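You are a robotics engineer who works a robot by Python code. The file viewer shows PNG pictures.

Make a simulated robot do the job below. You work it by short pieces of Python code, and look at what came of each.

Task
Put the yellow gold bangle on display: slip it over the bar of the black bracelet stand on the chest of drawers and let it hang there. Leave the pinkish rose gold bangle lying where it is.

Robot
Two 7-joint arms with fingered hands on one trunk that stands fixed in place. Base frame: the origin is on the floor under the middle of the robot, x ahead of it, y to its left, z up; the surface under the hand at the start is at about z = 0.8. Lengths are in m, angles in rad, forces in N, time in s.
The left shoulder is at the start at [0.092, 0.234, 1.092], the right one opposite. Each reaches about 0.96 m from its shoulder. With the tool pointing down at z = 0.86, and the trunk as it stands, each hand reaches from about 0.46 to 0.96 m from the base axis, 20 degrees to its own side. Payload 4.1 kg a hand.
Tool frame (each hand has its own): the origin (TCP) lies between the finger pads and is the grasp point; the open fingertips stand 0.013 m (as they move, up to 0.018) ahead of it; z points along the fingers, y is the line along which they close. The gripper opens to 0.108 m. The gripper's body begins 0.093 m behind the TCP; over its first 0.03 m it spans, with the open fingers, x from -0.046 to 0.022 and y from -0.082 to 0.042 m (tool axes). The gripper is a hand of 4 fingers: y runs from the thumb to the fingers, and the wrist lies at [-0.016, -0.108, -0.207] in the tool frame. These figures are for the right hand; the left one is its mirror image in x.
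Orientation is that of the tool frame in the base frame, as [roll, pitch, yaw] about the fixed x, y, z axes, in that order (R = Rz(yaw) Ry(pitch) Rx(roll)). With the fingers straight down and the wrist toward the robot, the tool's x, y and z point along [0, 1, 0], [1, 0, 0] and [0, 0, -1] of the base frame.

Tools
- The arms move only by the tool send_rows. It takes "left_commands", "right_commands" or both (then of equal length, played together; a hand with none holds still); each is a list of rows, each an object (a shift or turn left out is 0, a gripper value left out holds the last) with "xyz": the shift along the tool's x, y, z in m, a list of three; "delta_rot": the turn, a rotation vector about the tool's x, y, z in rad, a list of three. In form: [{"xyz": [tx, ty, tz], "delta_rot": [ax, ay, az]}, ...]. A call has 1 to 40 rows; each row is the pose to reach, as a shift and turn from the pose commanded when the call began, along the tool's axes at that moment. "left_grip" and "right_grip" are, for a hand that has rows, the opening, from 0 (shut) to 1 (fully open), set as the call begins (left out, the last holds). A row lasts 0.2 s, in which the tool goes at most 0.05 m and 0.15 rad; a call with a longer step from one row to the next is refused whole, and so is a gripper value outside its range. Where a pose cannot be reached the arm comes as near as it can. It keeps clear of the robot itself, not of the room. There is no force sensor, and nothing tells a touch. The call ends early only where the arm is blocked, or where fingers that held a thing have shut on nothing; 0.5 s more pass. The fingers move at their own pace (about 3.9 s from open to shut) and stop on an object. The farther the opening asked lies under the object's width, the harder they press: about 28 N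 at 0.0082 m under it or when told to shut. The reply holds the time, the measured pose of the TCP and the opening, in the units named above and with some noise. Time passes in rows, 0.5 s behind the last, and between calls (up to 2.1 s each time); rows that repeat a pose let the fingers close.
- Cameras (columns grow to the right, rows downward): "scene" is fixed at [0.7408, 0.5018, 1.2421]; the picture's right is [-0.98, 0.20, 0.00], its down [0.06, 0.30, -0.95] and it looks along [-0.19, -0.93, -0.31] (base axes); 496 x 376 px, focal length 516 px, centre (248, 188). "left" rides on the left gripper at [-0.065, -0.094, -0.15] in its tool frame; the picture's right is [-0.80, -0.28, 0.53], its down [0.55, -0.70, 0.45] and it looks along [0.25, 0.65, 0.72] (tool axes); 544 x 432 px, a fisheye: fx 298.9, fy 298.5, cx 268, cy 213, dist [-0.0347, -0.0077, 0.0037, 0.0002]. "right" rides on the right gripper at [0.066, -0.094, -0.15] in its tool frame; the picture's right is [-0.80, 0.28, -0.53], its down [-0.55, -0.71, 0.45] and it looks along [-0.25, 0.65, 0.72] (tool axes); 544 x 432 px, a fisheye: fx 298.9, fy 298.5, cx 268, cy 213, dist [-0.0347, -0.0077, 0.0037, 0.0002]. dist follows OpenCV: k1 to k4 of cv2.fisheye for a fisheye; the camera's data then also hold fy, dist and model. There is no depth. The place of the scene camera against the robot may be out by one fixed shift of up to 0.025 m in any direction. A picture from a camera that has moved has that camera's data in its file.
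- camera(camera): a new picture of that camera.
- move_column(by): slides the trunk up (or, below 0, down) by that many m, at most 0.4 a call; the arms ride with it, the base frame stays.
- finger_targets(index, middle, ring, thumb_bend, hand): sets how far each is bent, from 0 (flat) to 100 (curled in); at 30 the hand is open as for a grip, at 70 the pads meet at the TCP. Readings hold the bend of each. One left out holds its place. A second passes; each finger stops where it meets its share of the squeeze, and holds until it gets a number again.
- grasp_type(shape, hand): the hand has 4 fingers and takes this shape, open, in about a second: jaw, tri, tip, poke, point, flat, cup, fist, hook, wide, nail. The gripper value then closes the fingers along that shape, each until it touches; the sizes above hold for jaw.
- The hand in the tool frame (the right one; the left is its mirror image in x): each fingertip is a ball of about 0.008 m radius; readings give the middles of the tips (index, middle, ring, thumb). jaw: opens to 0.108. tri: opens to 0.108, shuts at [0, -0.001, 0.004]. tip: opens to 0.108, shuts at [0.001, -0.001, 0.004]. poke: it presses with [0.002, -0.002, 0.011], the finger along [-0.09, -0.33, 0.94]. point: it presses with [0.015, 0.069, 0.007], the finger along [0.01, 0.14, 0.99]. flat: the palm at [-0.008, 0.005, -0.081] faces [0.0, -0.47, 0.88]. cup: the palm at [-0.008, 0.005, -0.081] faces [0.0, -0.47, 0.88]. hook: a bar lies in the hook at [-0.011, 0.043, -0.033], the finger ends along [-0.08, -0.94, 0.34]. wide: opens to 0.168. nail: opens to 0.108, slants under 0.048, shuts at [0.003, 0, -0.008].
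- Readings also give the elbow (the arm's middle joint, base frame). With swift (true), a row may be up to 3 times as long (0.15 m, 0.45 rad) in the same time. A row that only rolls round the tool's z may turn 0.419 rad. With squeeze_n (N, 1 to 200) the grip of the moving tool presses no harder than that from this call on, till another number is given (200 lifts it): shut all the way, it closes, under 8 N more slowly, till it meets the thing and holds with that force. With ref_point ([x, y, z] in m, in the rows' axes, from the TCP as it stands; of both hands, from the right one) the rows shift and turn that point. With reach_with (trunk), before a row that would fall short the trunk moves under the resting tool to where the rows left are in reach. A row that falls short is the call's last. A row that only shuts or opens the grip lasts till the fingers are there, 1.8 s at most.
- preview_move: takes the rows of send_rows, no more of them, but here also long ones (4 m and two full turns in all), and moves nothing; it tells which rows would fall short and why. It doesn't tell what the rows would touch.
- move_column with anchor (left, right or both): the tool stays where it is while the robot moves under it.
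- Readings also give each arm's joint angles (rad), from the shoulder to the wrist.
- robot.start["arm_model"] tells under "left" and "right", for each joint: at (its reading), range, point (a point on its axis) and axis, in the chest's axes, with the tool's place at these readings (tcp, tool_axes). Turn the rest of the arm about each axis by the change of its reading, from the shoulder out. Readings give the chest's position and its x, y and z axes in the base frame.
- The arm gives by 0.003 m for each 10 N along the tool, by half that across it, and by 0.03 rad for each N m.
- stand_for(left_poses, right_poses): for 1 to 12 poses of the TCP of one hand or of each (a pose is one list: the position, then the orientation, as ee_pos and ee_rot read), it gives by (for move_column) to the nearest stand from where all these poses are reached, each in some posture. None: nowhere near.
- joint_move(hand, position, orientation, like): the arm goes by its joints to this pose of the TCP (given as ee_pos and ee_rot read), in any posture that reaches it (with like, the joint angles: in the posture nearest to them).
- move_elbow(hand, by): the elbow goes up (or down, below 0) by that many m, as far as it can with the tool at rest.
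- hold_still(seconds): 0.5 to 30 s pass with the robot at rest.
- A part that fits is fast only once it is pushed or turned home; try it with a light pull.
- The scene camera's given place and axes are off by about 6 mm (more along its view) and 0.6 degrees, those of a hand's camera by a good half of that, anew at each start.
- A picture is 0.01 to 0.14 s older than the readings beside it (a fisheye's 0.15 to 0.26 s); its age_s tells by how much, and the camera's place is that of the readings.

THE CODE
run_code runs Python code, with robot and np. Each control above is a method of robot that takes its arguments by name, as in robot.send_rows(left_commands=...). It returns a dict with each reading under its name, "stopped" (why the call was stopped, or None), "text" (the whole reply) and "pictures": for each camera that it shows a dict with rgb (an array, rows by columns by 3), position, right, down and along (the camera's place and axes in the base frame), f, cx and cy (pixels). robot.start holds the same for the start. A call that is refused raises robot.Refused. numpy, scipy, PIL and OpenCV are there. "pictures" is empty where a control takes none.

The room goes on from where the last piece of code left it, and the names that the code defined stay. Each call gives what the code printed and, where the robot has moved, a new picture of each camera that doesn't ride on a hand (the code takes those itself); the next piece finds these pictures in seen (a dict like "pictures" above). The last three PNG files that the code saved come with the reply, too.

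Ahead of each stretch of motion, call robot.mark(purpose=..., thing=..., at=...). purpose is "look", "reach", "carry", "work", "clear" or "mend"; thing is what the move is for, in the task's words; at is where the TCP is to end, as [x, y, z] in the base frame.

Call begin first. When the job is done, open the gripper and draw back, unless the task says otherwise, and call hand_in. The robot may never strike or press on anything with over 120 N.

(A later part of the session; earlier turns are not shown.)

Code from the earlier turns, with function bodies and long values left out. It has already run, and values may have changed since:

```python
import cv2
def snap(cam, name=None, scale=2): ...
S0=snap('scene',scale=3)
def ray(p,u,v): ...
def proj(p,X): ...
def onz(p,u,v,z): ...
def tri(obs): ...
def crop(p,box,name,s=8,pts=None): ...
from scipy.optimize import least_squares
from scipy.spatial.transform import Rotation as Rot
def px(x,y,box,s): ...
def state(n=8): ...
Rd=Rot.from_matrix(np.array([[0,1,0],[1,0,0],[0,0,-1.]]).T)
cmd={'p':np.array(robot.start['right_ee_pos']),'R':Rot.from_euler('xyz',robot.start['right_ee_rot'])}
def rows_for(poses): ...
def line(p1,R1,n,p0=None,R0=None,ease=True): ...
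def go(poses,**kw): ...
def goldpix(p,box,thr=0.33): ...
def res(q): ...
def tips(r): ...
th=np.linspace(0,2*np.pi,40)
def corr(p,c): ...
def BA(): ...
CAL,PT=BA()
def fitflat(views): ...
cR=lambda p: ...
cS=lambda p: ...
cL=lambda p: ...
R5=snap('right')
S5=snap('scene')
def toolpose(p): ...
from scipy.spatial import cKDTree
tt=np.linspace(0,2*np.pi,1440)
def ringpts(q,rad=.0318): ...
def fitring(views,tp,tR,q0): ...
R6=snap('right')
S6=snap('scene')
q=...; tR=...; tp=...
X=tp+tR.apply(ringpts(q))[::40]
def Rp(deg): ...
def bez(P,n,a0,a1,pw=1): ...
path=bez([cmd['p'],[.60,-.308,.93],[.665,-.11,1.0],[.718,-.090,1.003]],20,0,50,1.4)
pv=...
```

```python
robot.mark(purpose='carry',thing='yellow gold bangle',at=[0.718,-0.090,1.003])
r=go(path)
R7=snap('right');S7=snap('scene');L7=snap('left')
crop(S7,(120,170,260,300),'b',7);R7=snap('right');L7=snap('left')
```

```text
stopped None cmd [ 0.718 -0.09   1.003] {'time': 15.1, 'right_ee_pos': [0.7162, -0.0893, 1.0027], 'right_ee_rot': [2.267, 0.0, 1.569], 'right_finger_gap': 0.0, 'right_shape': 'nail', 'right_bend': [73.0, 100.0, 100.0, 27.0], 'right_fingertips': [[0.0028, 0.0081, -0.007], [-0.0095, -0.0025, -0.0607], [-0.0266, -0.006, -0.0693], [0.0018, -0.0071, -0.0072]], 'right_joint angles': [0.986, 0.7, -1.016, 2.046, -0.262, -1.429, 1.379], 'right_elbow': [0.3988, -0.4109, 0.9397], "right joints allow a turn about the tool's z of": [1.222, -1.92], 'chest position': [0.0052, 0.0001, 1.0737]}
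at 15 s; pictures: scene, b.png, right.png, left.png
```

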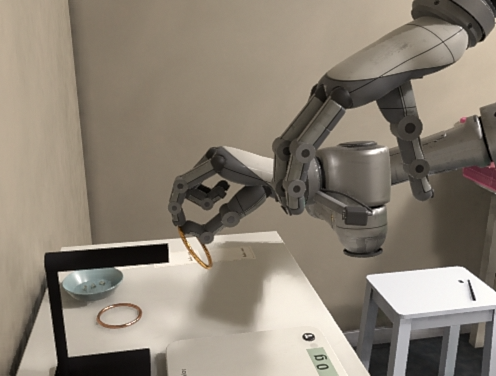

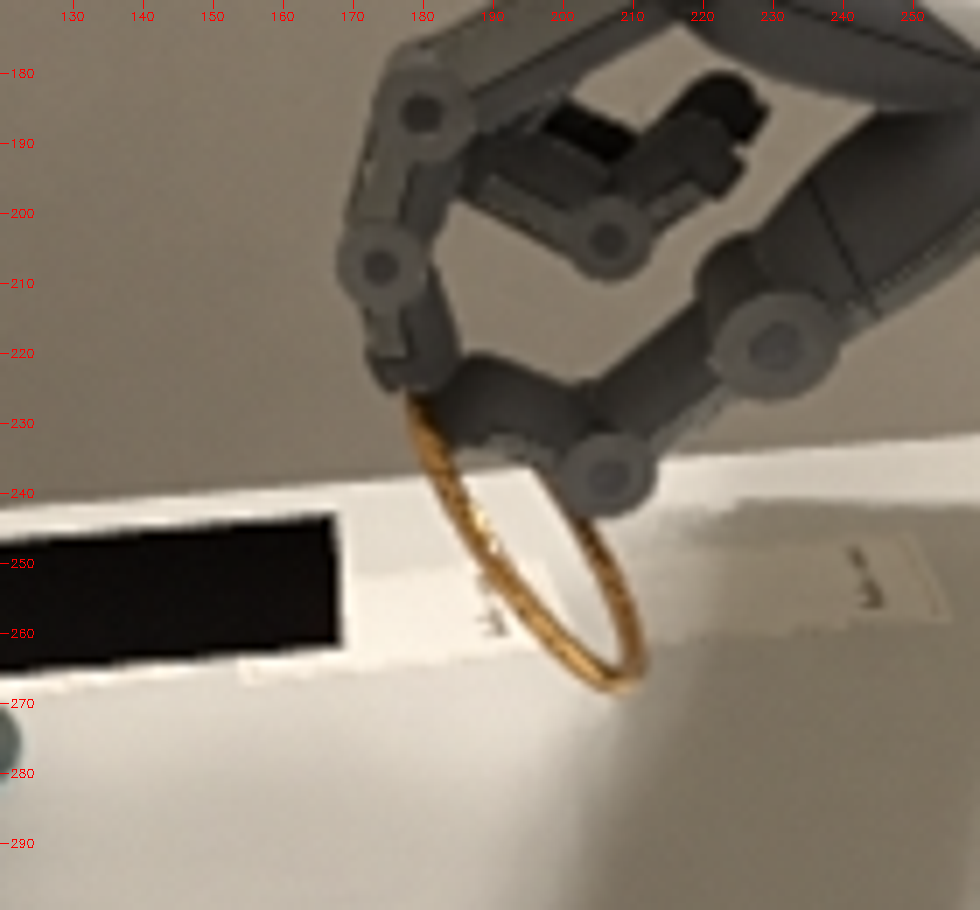

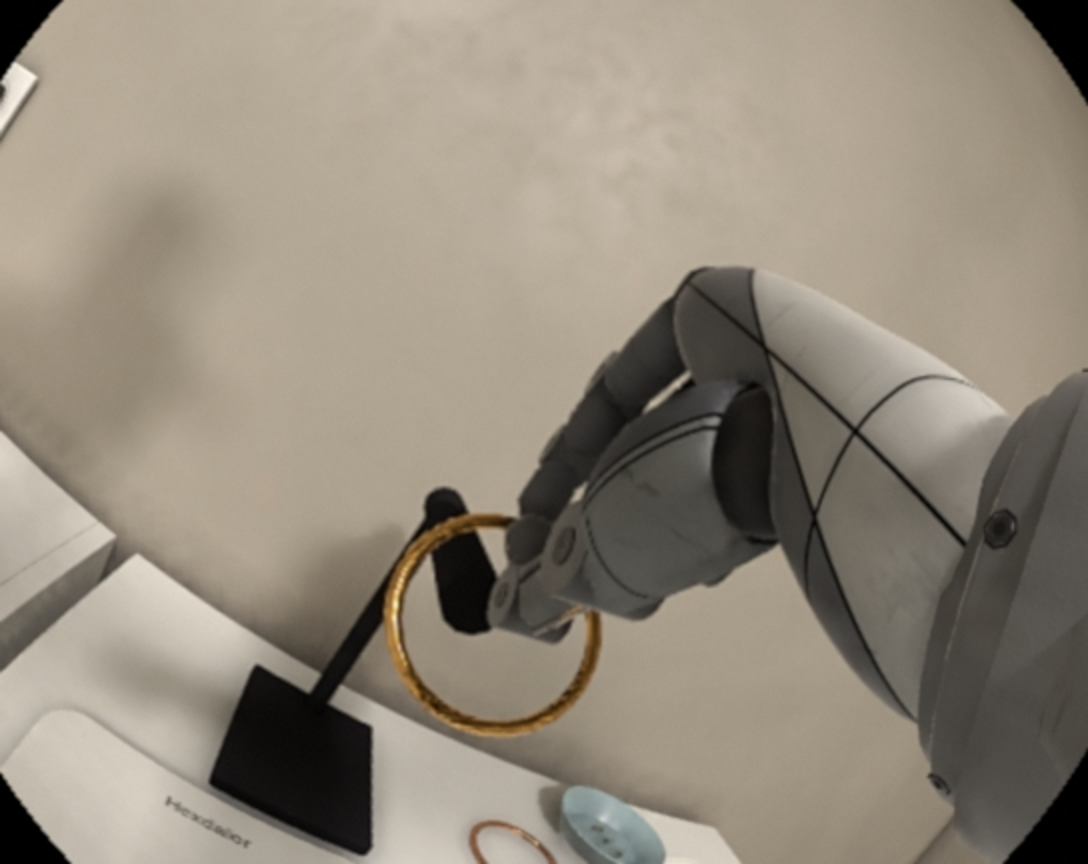

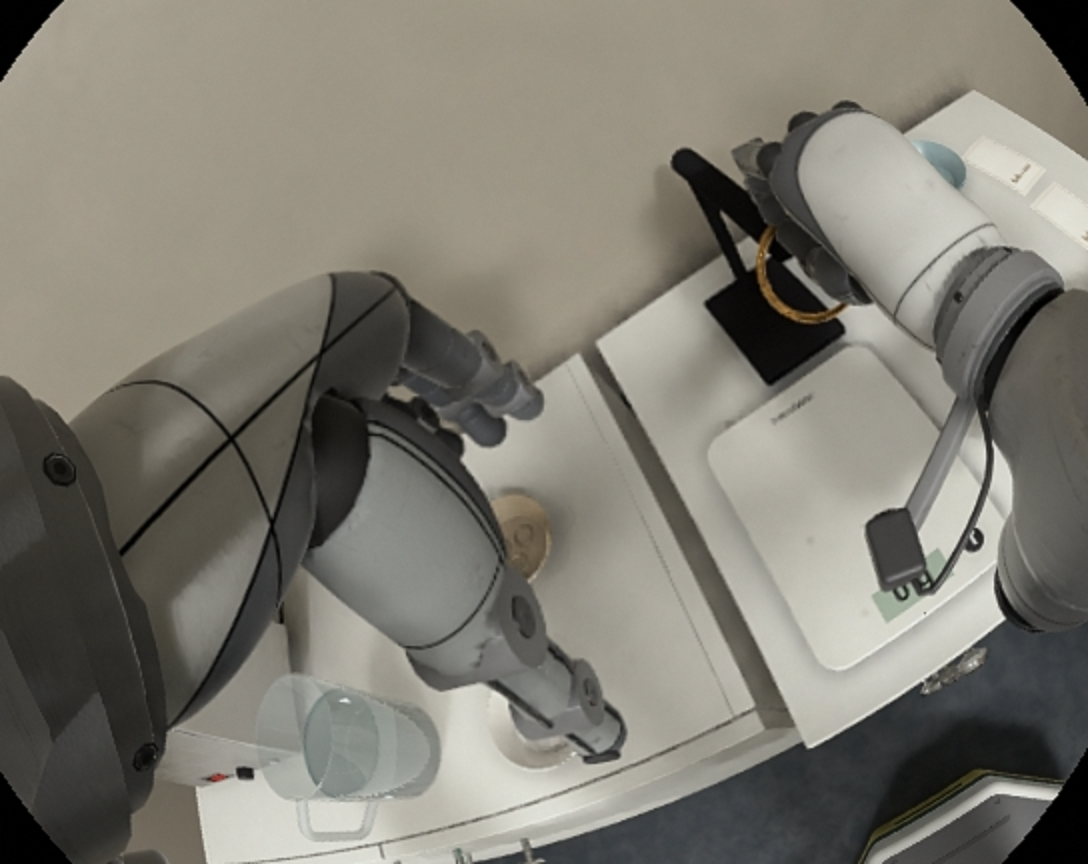

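```python
crop(R7,(180,230,320,380),'a',7);crop(L7,(360,90,450,170),'c',10)
tp,tR=toolpose(R7)
vR=(cR(R7),goldpix(R7,(180,240,310,380),.42));vS=(cS(S7),goldpix(S7,(175,222,215,272),.42));vL=(cL(L7),goldpix(L7,(374,110,426,166),.42))
def fitfree(views,tp,tR,q0):
    def res(q):
        X=tp+tR.apply(ringpts(q));o=[]
        for p,g in views:
            uv=proj(p,X);i=cKDTree(uv).query(g)[1];t=np.gradient(uv,axis=0)[i];t/=np.linalg.norm(t,axis=1)[:,None]
            d=g-uv[i];o.append((d[:,0]*t[:,1]-d[:,1]*t[:,0])/np.sqrt(len(g))*10)
        return np.concatenate(o)
    s=least_squares(res,q0,x_scale=[.01,.01,.01,.3,.3]);return s.x,s.cost
for vs in([vR],[vR,vS,vL],[vS,vL]):
    q7,c=fitfree(vs,tp,tR,q);X=tp+tR.apply(ringpts(q7));print(q7[:3],np.degrees(q7[3:]),c,'centre',X.mean(0),'low',X[X[:,2].argmin()],'top',X[X[:,2].argmax()])
print('hub',tri([(cS(S7),206.5,237.3),(cR(R7),250,298)]))
print(proj(cR(R7),[PT['tip'],PT['back']]))
```

```text
[-0.0007 -0.0306  0.0009] [-2.9547 -7.4555] 329.2385887422698 centre [ 0.6977 -0.0888  0.9788] low [ 0.6789 -0.0857  0.9533] top [ 0.7163 -0.0919  1.0043]
[-0.0012 -0.03    0.0026] [-5.9623 -7.3674] 613.6844967009353 centre [ 0.6993 -0.0893  0.9782] low [ 0.6819 -0.0866  0.9517] top [ 0.7166 -0.0921  1.0047]
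[-0.0007 -0.0298  0.0029] [-5.8263 -6.0574] 264.7542969128098 centre [ 0.6997 -0.0889  0.9782] low [ 0.6821 -0.0866  0.9518] top [ 0.7172 -0.0912  1.0046]
hub (array([ 0.6864, -0.0806,  0.9892]), [0.0001, 0.0001])
[[234.9548 301.8085]
 [221.6797 253.0416]]
at 15 s; pictures: a.png, c.png
```

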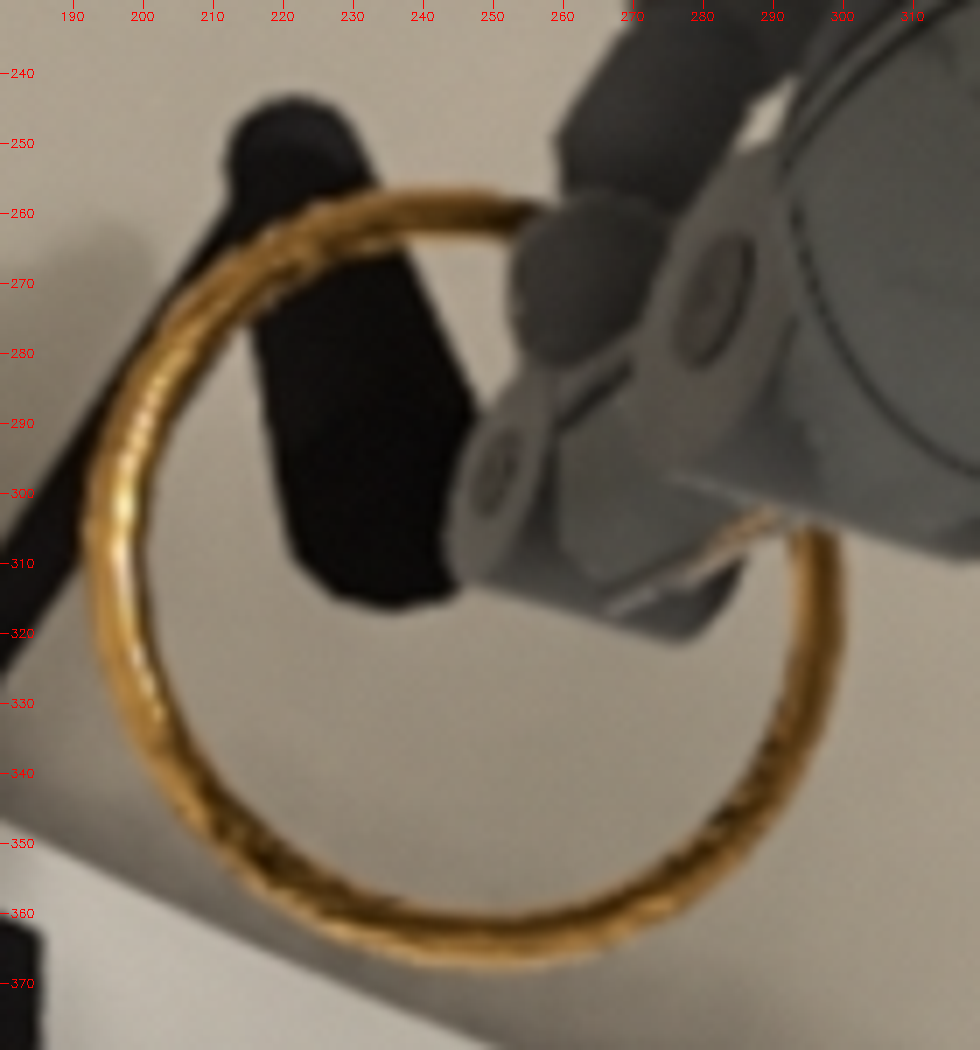

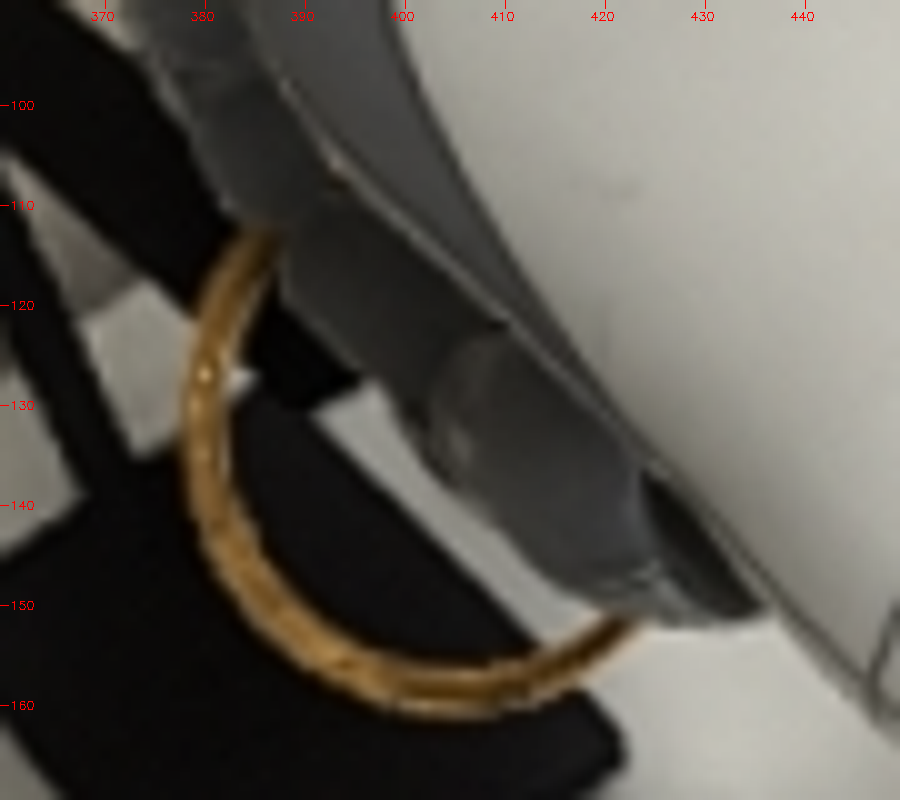

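```python
robot.mark(purpose='carry',thing='yellow gold bangle',at=[0.80,-0.0925,1.0045])
r=go(line([.7575,-.0925,1.0045],Rp(50),6))
R8=snap('right');S8=snap('scene');L8=snap('left')
crop(S8,(135,205,205,280),'b',13);crop(R8,(180,230,320,380),'a',7)
tp,tR=toolpose(R8)
vR=(cR(R8),goldpix(R8,(180,240,310,380),.42));vS=(cS(S8),goldpix(S8,(140,222,190,275),.42))
def goldpix2(p,box,thr=.42):
    g=goldpix(p,box,thr);return g[p['rgb'][g[:,1],g[:,0],0]>45]
vR=(cR(R8),goldpix2(R8,(180,240,310,380)));vS=(cS(S8),goldpix2(S8,(140,222,190,275)));vL=(cL(L8),goldpix2(L8,(355,95,420,160)))
for vs in([vR],[vR,vS,vL],[vS,vL]):
    q8,c=fitfree(vs,tp,tR,q7);X=tp+tR.apply(ringpts(q8));print(q8[:3],np.degrees(q8[3:]),c,'centre',X.mean(0),'low',X[X[:,2].argmin()],'top',X[X[:,2].argmax()])
```

```text
stopped None cmd [ 0.7575 -0.0925  1.0045] {'time': 16.7, 'right_ee_pos': [0.7555, -0.0914, 1.0043], 'right_ee_rot': [2.268, 0.0, 1.569], 'right_finger_gap': 0.0, 'right_shape': 'nail', 'right_bend': [73.0, 100.0, 100.0, 27.0], 'right_fingertips': [[0.0028, 0.0081, -0.007], [-0.0095, -0.0025, -0.0607], [-0.0266, -0.006, -0.0693], [0.0018, -0.0071, -0.0072]], 'right_joint angles': [1.019, 0.693, -1.007, 1.922, -0.234, -1.328, 1.395], 'right_elbow': [0.4079, -0.402, 0.9528], "right joints allow a turn about the tool's z of": [1.396, -1.92], 'chest position': [0.0055, 0.0001, 1.0737]}
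[-0.0013 -0.0305  0.0014] [-5.7675 -6.2209] 266.0811170946444 centre [ 0.7372 -0.0924  0.9813] low [ 0.7196 -0.09    0.9549] top [ 0.7548 -0.0948  1.0077]
[-0.0014 -0.0305  0.0028] [-4.8371 -7.8116] 557.1392268630132 centre [ 0.7382 -0.0925  0.9803] low [ 0.7204 -0.0895  0.9542] top [ 0.756  -0.0956  1.0065]
[-0.0013 -0.0328  0.0051] [-3.7783 -3.9195] 179.51085548434637 centre [ 0.7386 -0.0924  0.9771] low [ 0.7199 -0.0909  0.9513] top [ 0.7572 -0.0941  1.0028]
at 17 s; pictures: scene, left.png, b.png, a.png
```

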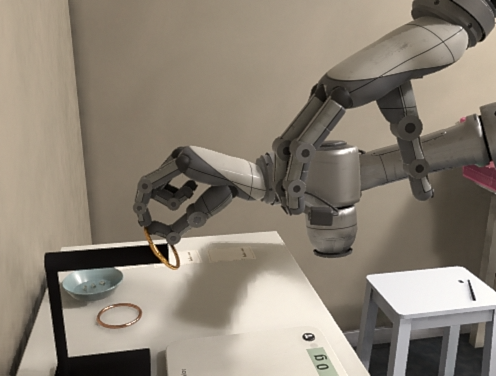

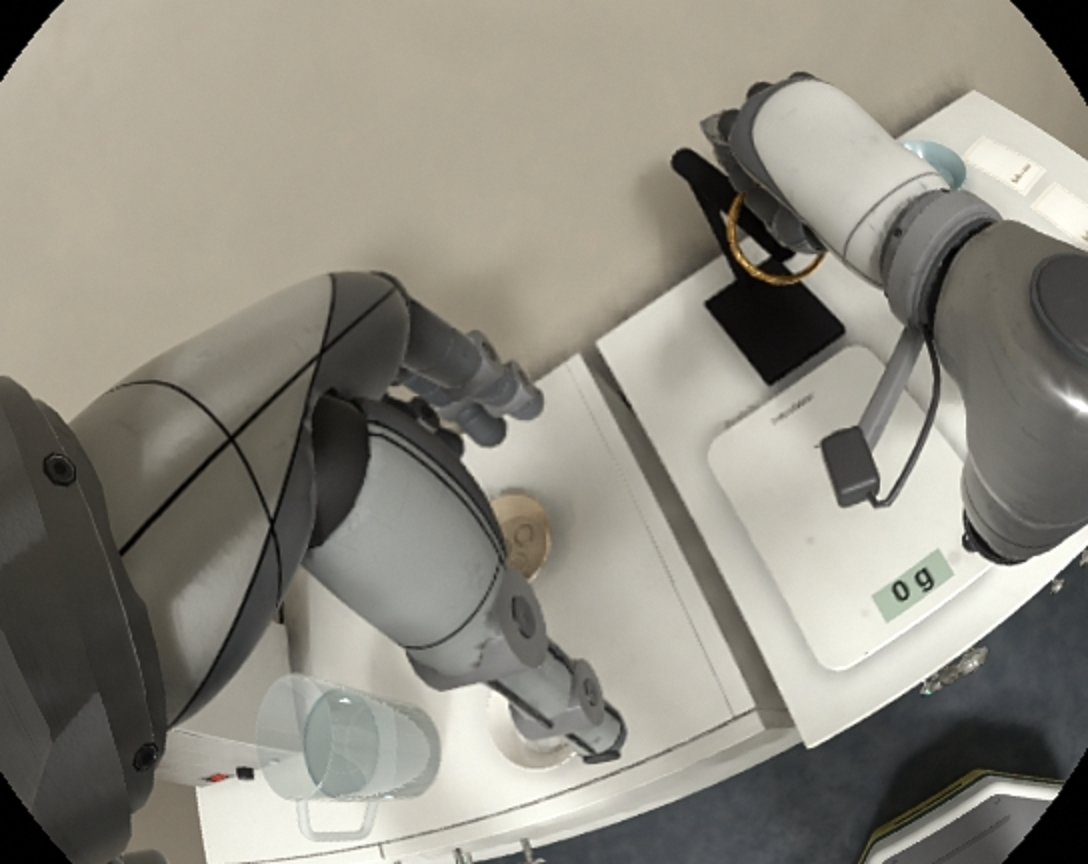

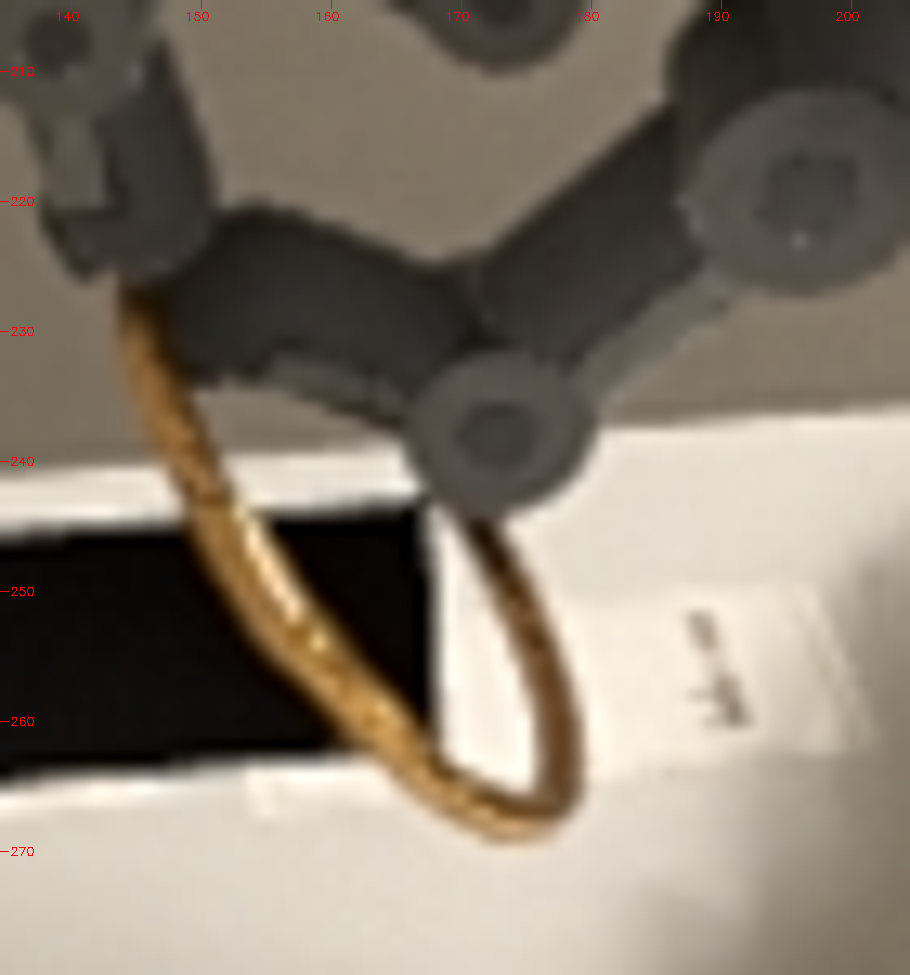

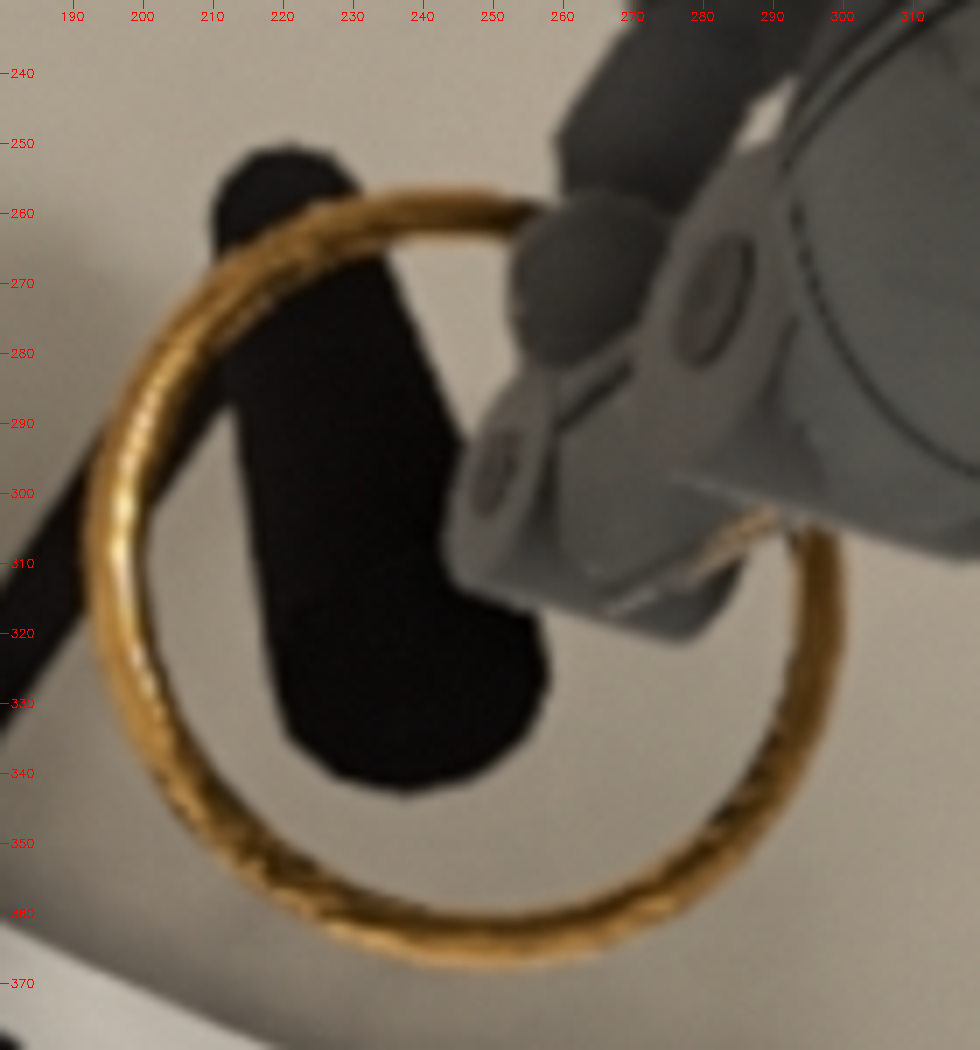

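```python
print('hub',tri([(cS(S8),172.8,238.0),(cR(R8),250.3,297)]))
print('tip',tri([(cS(S8),167.8,252.6),(cR(R8),238.5,324.5)]),tri([(cS(S8),167.8,252.6),(cR(R8),238.5,324.5),(cL(L8),391.7,123.5)]))
print('back',tri([(cS(S8),45.5,262),(cR(R8),221,261)]))
q8,c=fitfree([vR,vS],tp,tR,q7);X=tp+tR.apply(ringpts(q8));print(q8,X[X[:,2].argmin()])
tip=tri([(cS(S8),167.8,252.6),(cR(R8),238.5,324.5)])[0]
print('clear',np.hypot(X[:,1]-tip[1],X[:,2]-tip[2]).min()-.0115-.0023)
E=tip+.0115*np.c_[0*th,np.cos(th),np.sin(th)]
crop(S8,(135,205,205,280),'b',13,proj(cS(S8),np.r_[X[::30],E]));crop(R8,(180,230,320,380),'a',7,proj(cR(R8),np.r_[X[::30],E]))
```

```text
hub (array([ 0.7261, -0.0833,  0.9914]), [0.0008, 0.0008])
tip (array([ 0.7327, -0.0895,  0.9709]), [0.0014, 0.0014]) (array([ 0.7318, -0.089 ,  0.9706]), [0.0011, 0.0021, 0.0015])
back (array([ 0.8717, -0.0897,  0.9708]), [0.0009, 0.0009])
[-0.0017 -0.0299  0.0031 -0.1012 -0.1366] [ 0.7215 -0.0899  0.9541]
clear 0.0029839346546177703
at 17 s; pictures: b.png, a.png
```

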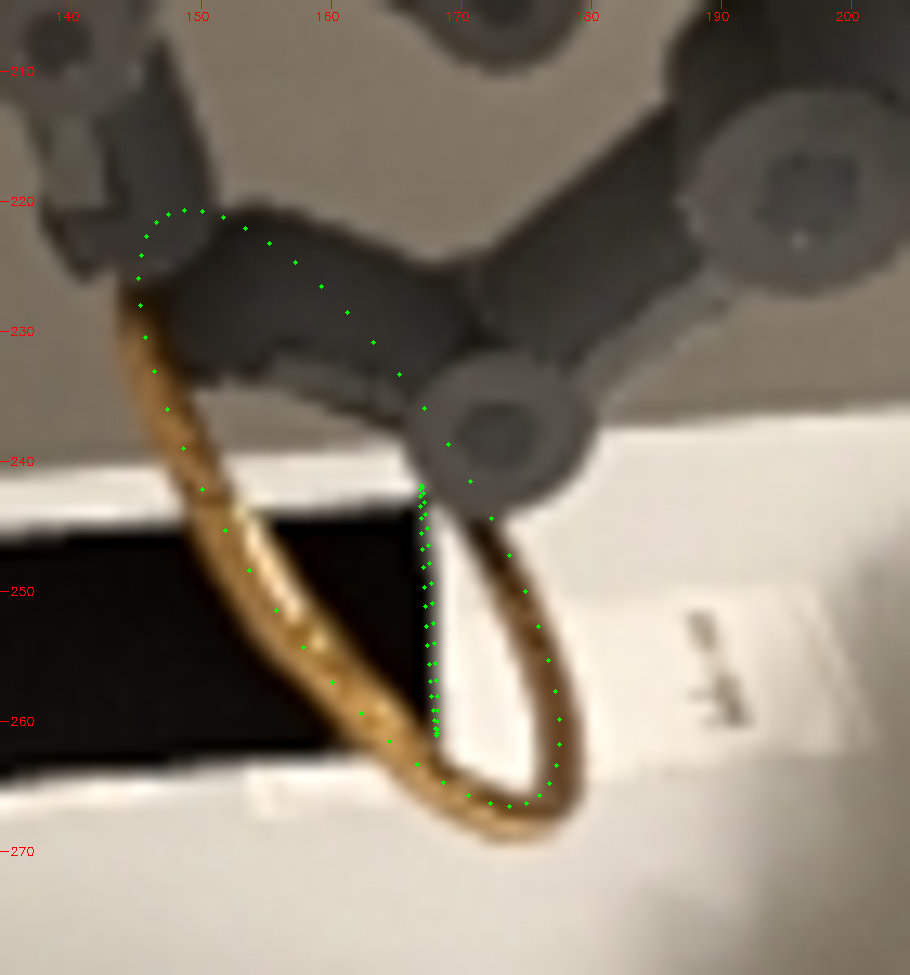

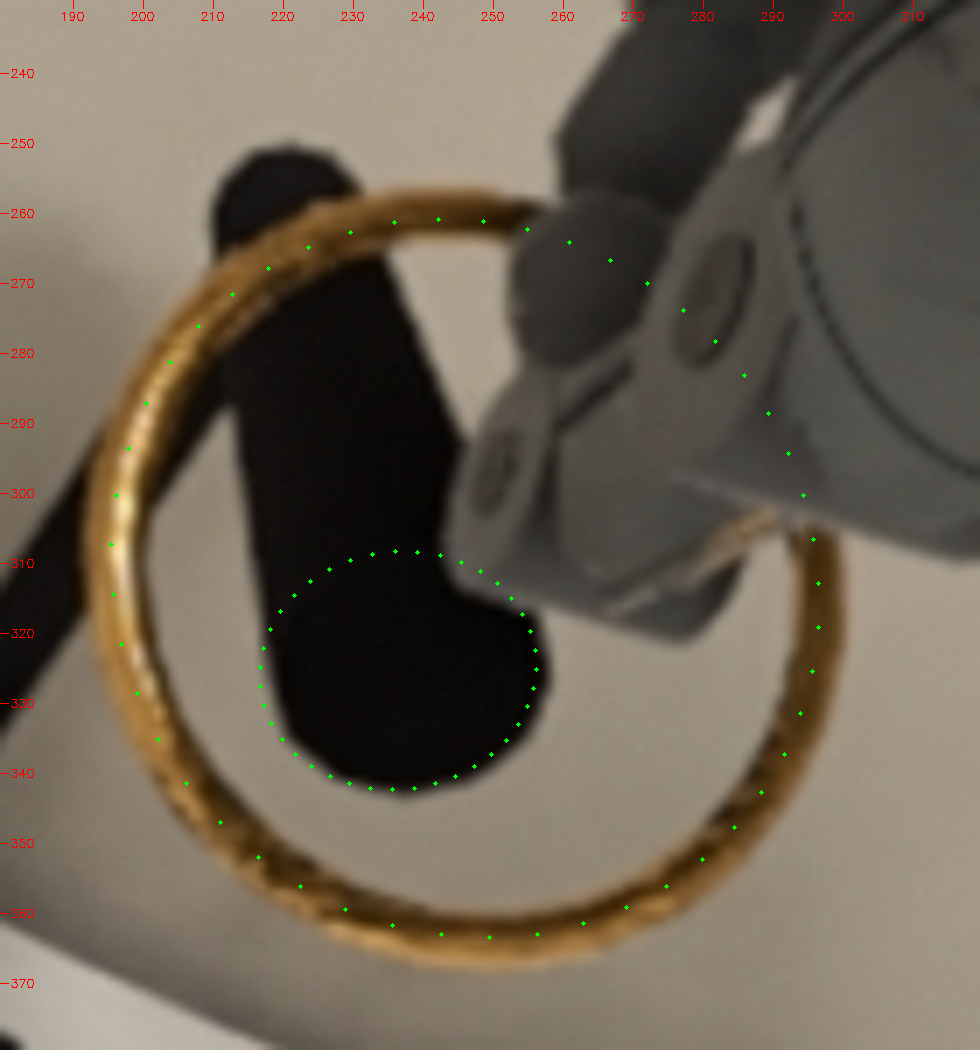

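```python
r=go(line([.7775,-.0922,1.0049],Rp(50),6))
R9=snap('right');S9=snap('scene');L9=snap('left')
crop(S9,(35,195,205,285),'b',7,[(45.5,262),(167.8,252.6)]);crop(R9,(180,230,320,380),'a',6)
def shift(a,b,box):
    x0,y0,x1,y1=box
    A=a['rgb'][y0:y1,x0:x1].mean(2).astype(np.float32);B=b['rgb'][y0:y1,x0:x1].mean(2).astype(np.float32)
    return cv2.findTransformECC(A,B,np.eye(2,3,dtype=np.float32),cv2.MOTION_TRANSLATION)[1][:,2]
print(shift(S0,S9,(35,240,80,300)))
```

```text
stopped None cmd [ 0.7775 -0.0922  1.0049] {'time': 18.1, 'right_ee_pos': [0.7749, -0.0904, 1.0037], 'right_ee_rot': [2.268, 0.001, 1.57], 'right_finger_gap': 0.0, 'right_shape': 'nail', 'right_bend': [73.0, 100.0, 100.0, 27.0], 'right_fingertips': [[0.0028, 0.0081, -0.007], [-0.0095, -0.0025, -0.0607], [-0.0266, -0.006, -0.0693], [0.0018, -0.0071, -0.0072]], 'right_joint angles': [1.031, 0.677, -1.0, 1.854, -0.229, -1.276, 1.395], 'right_elbow': [0.4121, -0.398, 0.9528], "right joints allow a turn about the tool's z of": [1.396, -1.92], 'chest position': [0.0055, 0.0001, 1.0737]}
[ 0.092  -0.0847]
at 18 s; pictures: scene, left.png, b.png, a.png
```

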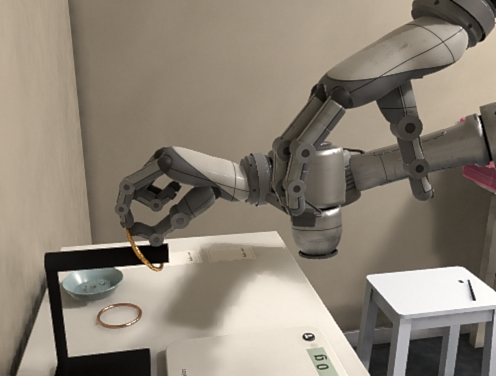

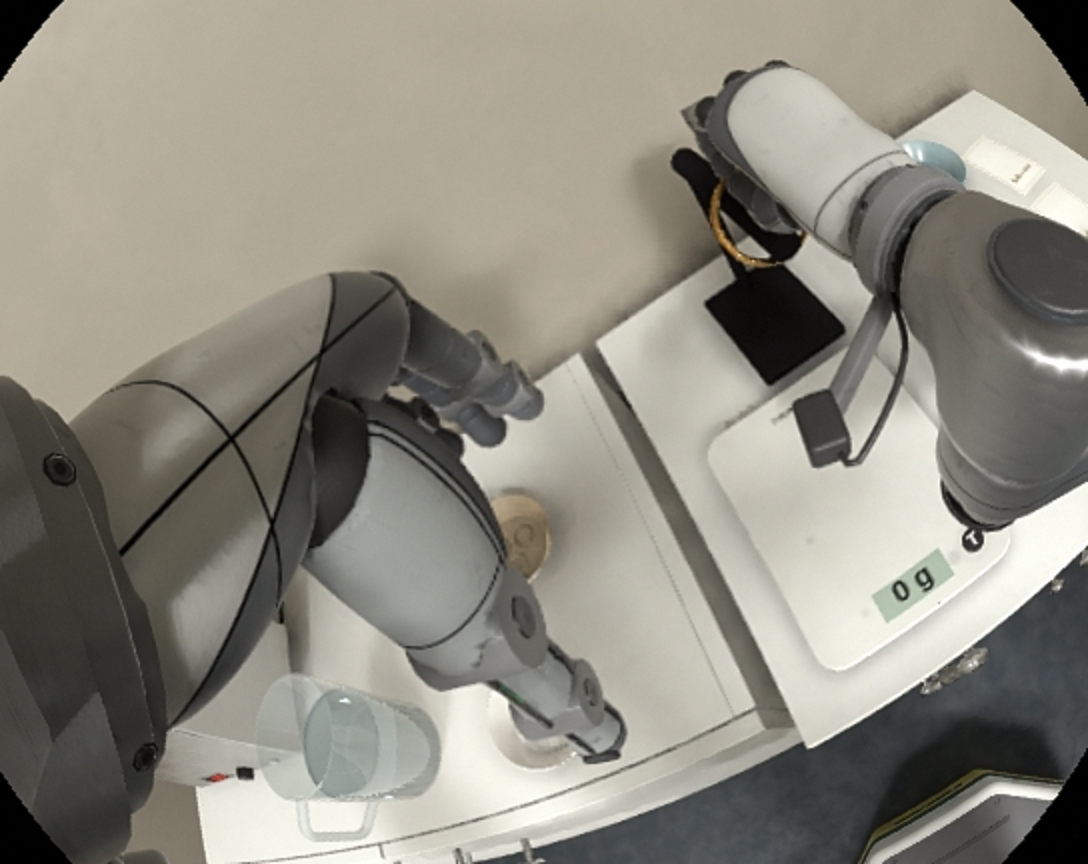

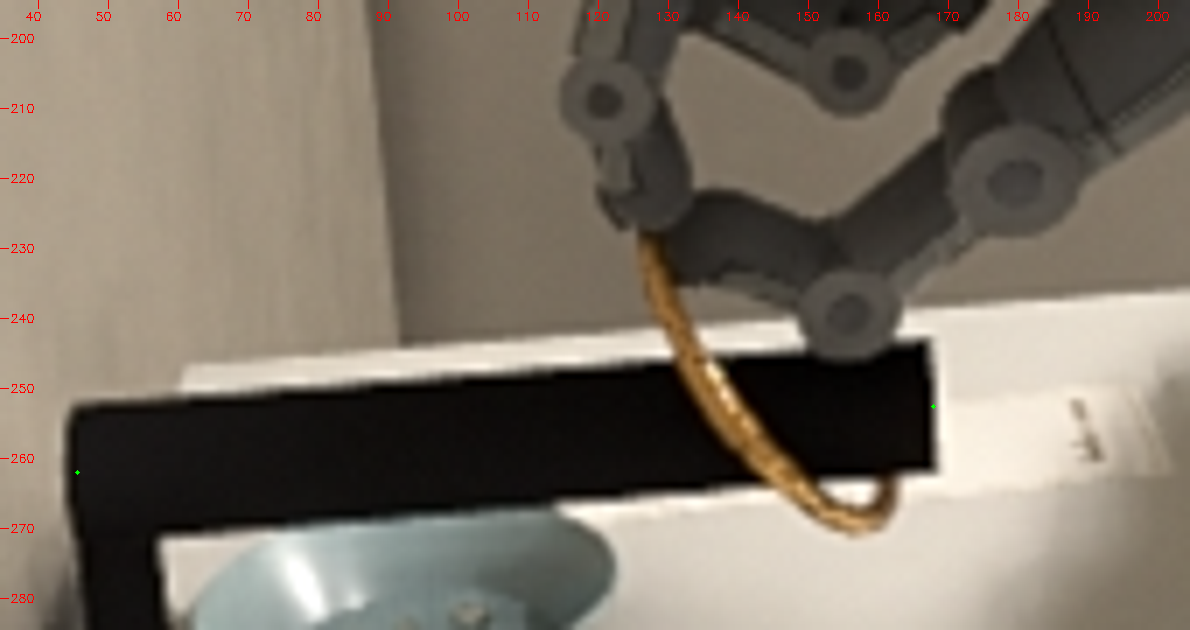

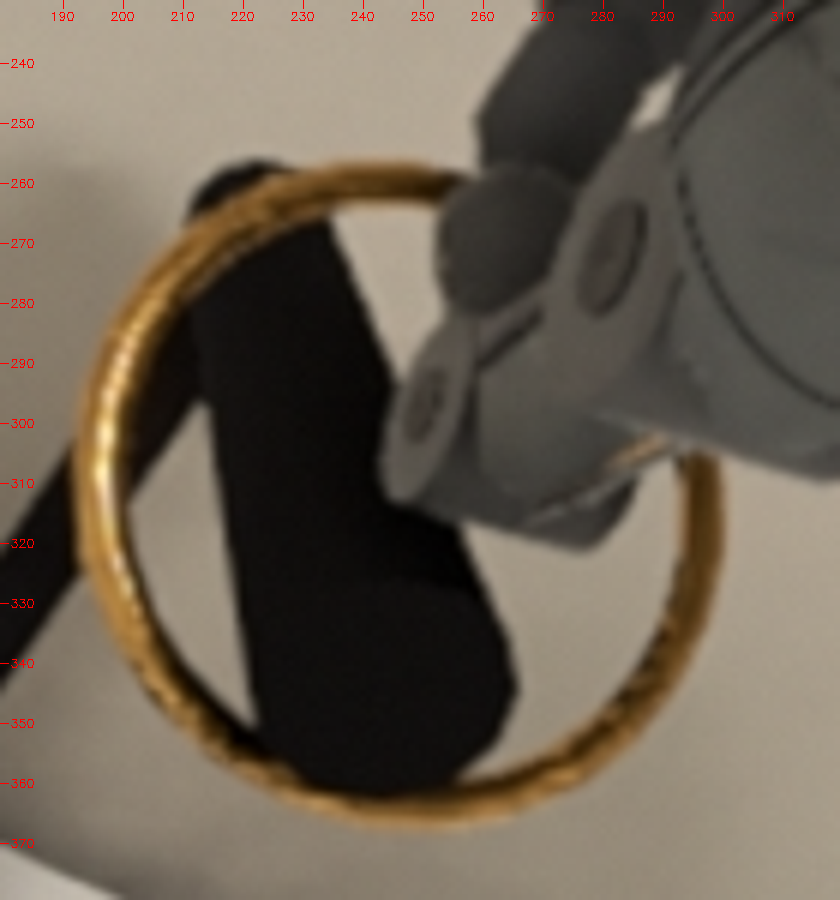

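```python
hk=lambda a:-0.0297*np.sin(np.radians(a))+0.0143*np.cos(np.radians(a))
path=[]
for i in range(1,10):
    t=i/9;t=t*t*(3-2*t);a=50-20*t**1.5
    path.append((np.array([.7775+.0275*t,-.0922,1.0051-(hk(a)-hk(50))]),Rp(a)))
robot.mark(purpose='carry',thing='yellow gold bangle',at=path[-1][0].round(4).tolist())
r=go(path)
R10=snap('right');S10=snap('scene');L10=snap('left')
crop(S10,(35,195,205,295),'b',7,[(45.5,262),(167.8,252.6)]);crop(R10,(180,230,320,380),'a',6)
print(shift(S0,S10,(35,240,80,300)))
```

```text
stopped None cmd [ 0.805  -0.0922  0.994 ] {'time': 20.2, 'right_ee_pos': [0.8028, -0.0908, 0.9939], 'right_ee_rot': [2.624, 0.001, 1.573], 'right_finger_gap': 0.0, 'right_shape': 'nail', 'right_bend': [73.0, 100.0, 100.0, 27.0], 'right_fingertips': [[0.0028, 0.0081, -0.007], [-0.0095, -0.0025, -0.0607], [-0.0266, -0.006, -0.0693], [0.0018, -0.0071, -0.0072]], 'right_joint angles': [1.175, 0.658, -0.948, 1.737, 0.267, -1.344, 1.216], 'right_elbow': [0.4376, -0.377, 1.0013], "right joints allow a turn about the tool's z of": [0.873, -2.967], 'chest position': [0.0058, -0.0001, 1.0734]}
[ 0.0963 -0.033 ]
at 20 s; pictures: scene, left.png, b.png, a.png
```

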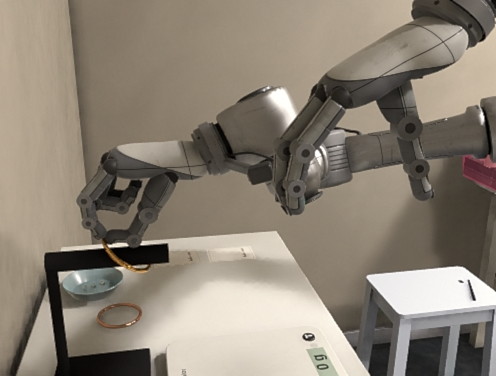

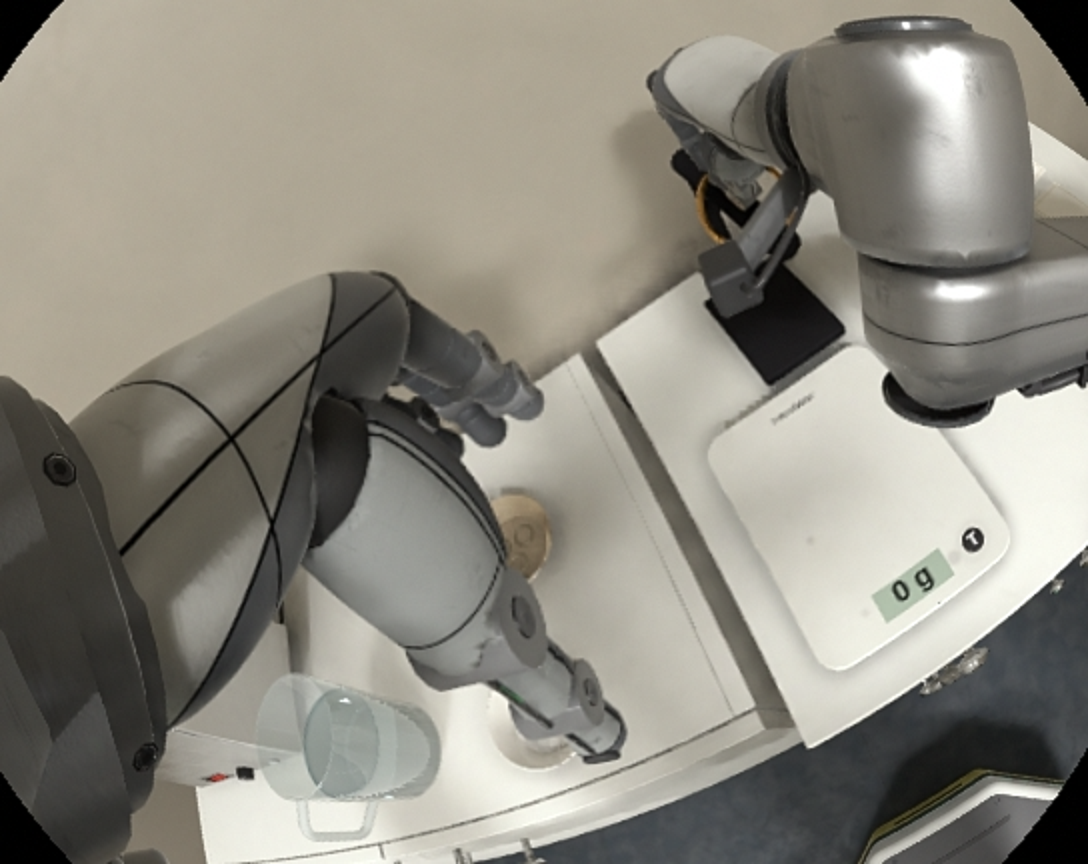

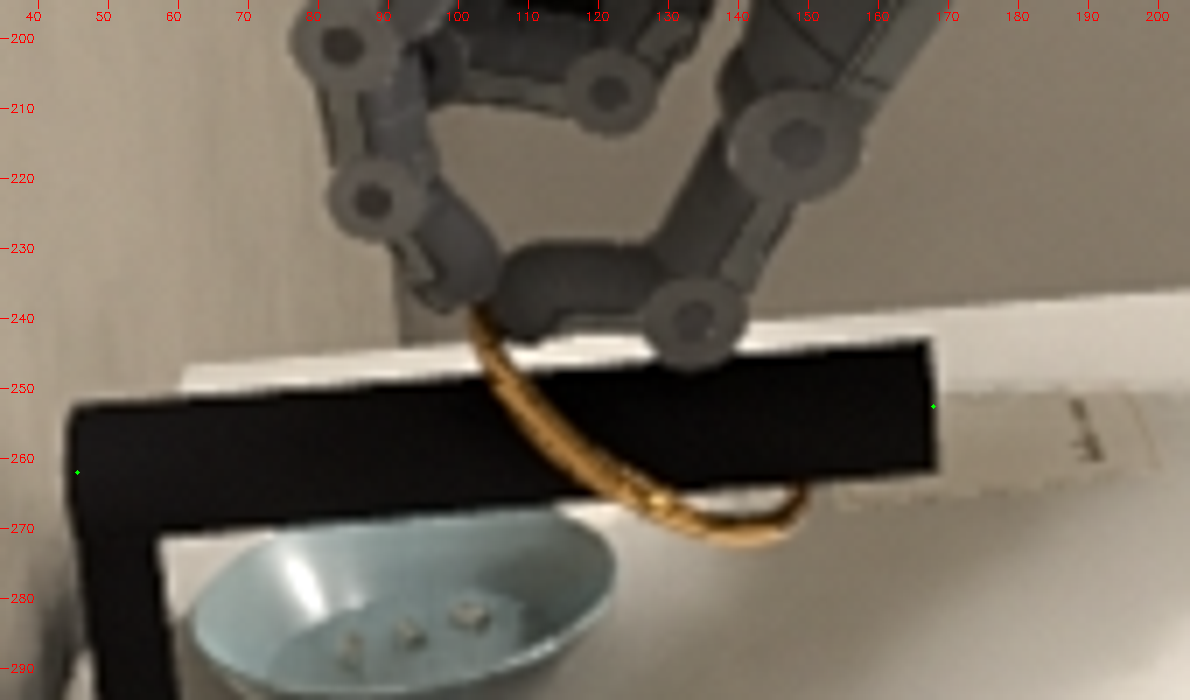

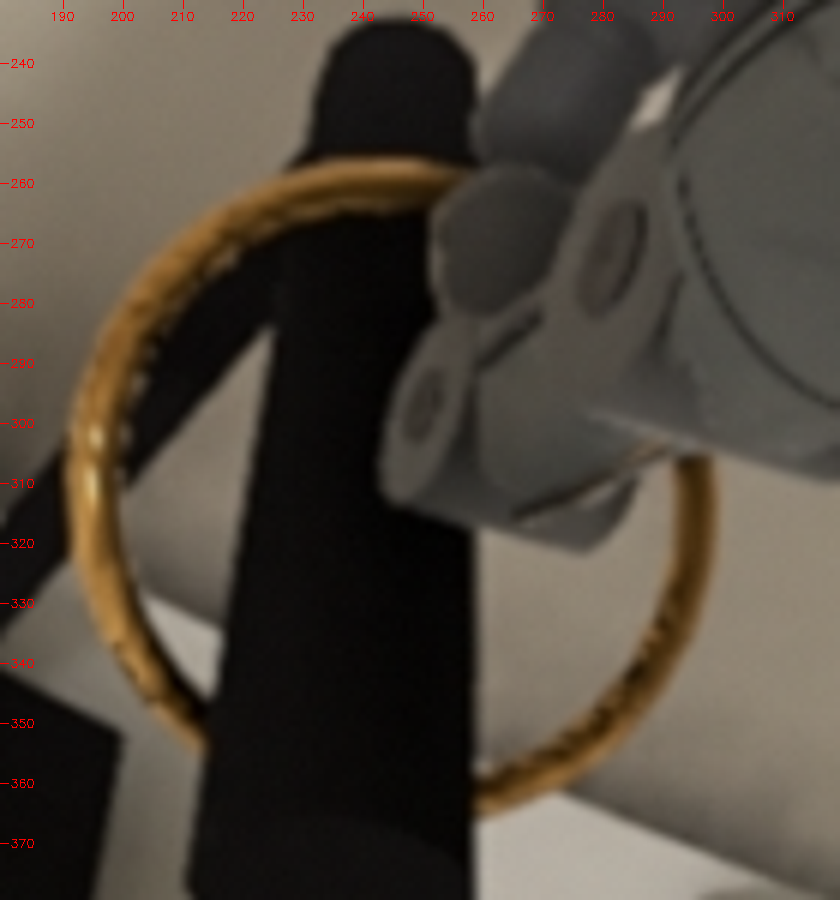

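```python
robot.mark(purpose='carry',thing='yellow gold bangle',at=[0.803,-0.0922,0.989])
r=go(line([.803,-.0922,.989],Rp(17),6),squeeze_n=1.5)
R11=snap('right');S11=snap('scene');L11=snap('left')
crop(S11,(35,195,205,305),'b',7,[(45.5,262),(167.8,252.6)]);crop(R11,(180,230,320,380),'a',6)
print(shift(S0,S11,(35,240,80,300)))
```

```text
stopped None cmd [ 0.803  -0.0922  0.989 ] {'time': 22.0, 'right_ee_pos': [0.8013, -0.0915, 0.9885], 'right_ee_rot': [2.843, -0.003, 1.572], 'right_finger_gap': 0.0, 'right_shape': 'nail', 'right_bend': [73.0, 95.0, 97.0, 30.0], 'right_fingertips': [[0.0028, 0.0081, -0.007], [-0.0089, -0.0053, -0.0546], [-0.0275, -0.007, -0.0626], [0.0033, -0.0055, -0.0091]], 'right_joint angles': [1.255, 0.642, -0.915, 1.656, 0.545, -1.429, 1.122], 'right_elbow': [0.4451, -0.3627, 1.0282], "right joints allow a turn about the tool's z of": [1.92, -2.094], 'chest position': [0.0058, -0.0002, 1.0735]}
[ 0.1185 -0.0219]
at 24 s; pictures: scene, left.png, b.png, a.png
```

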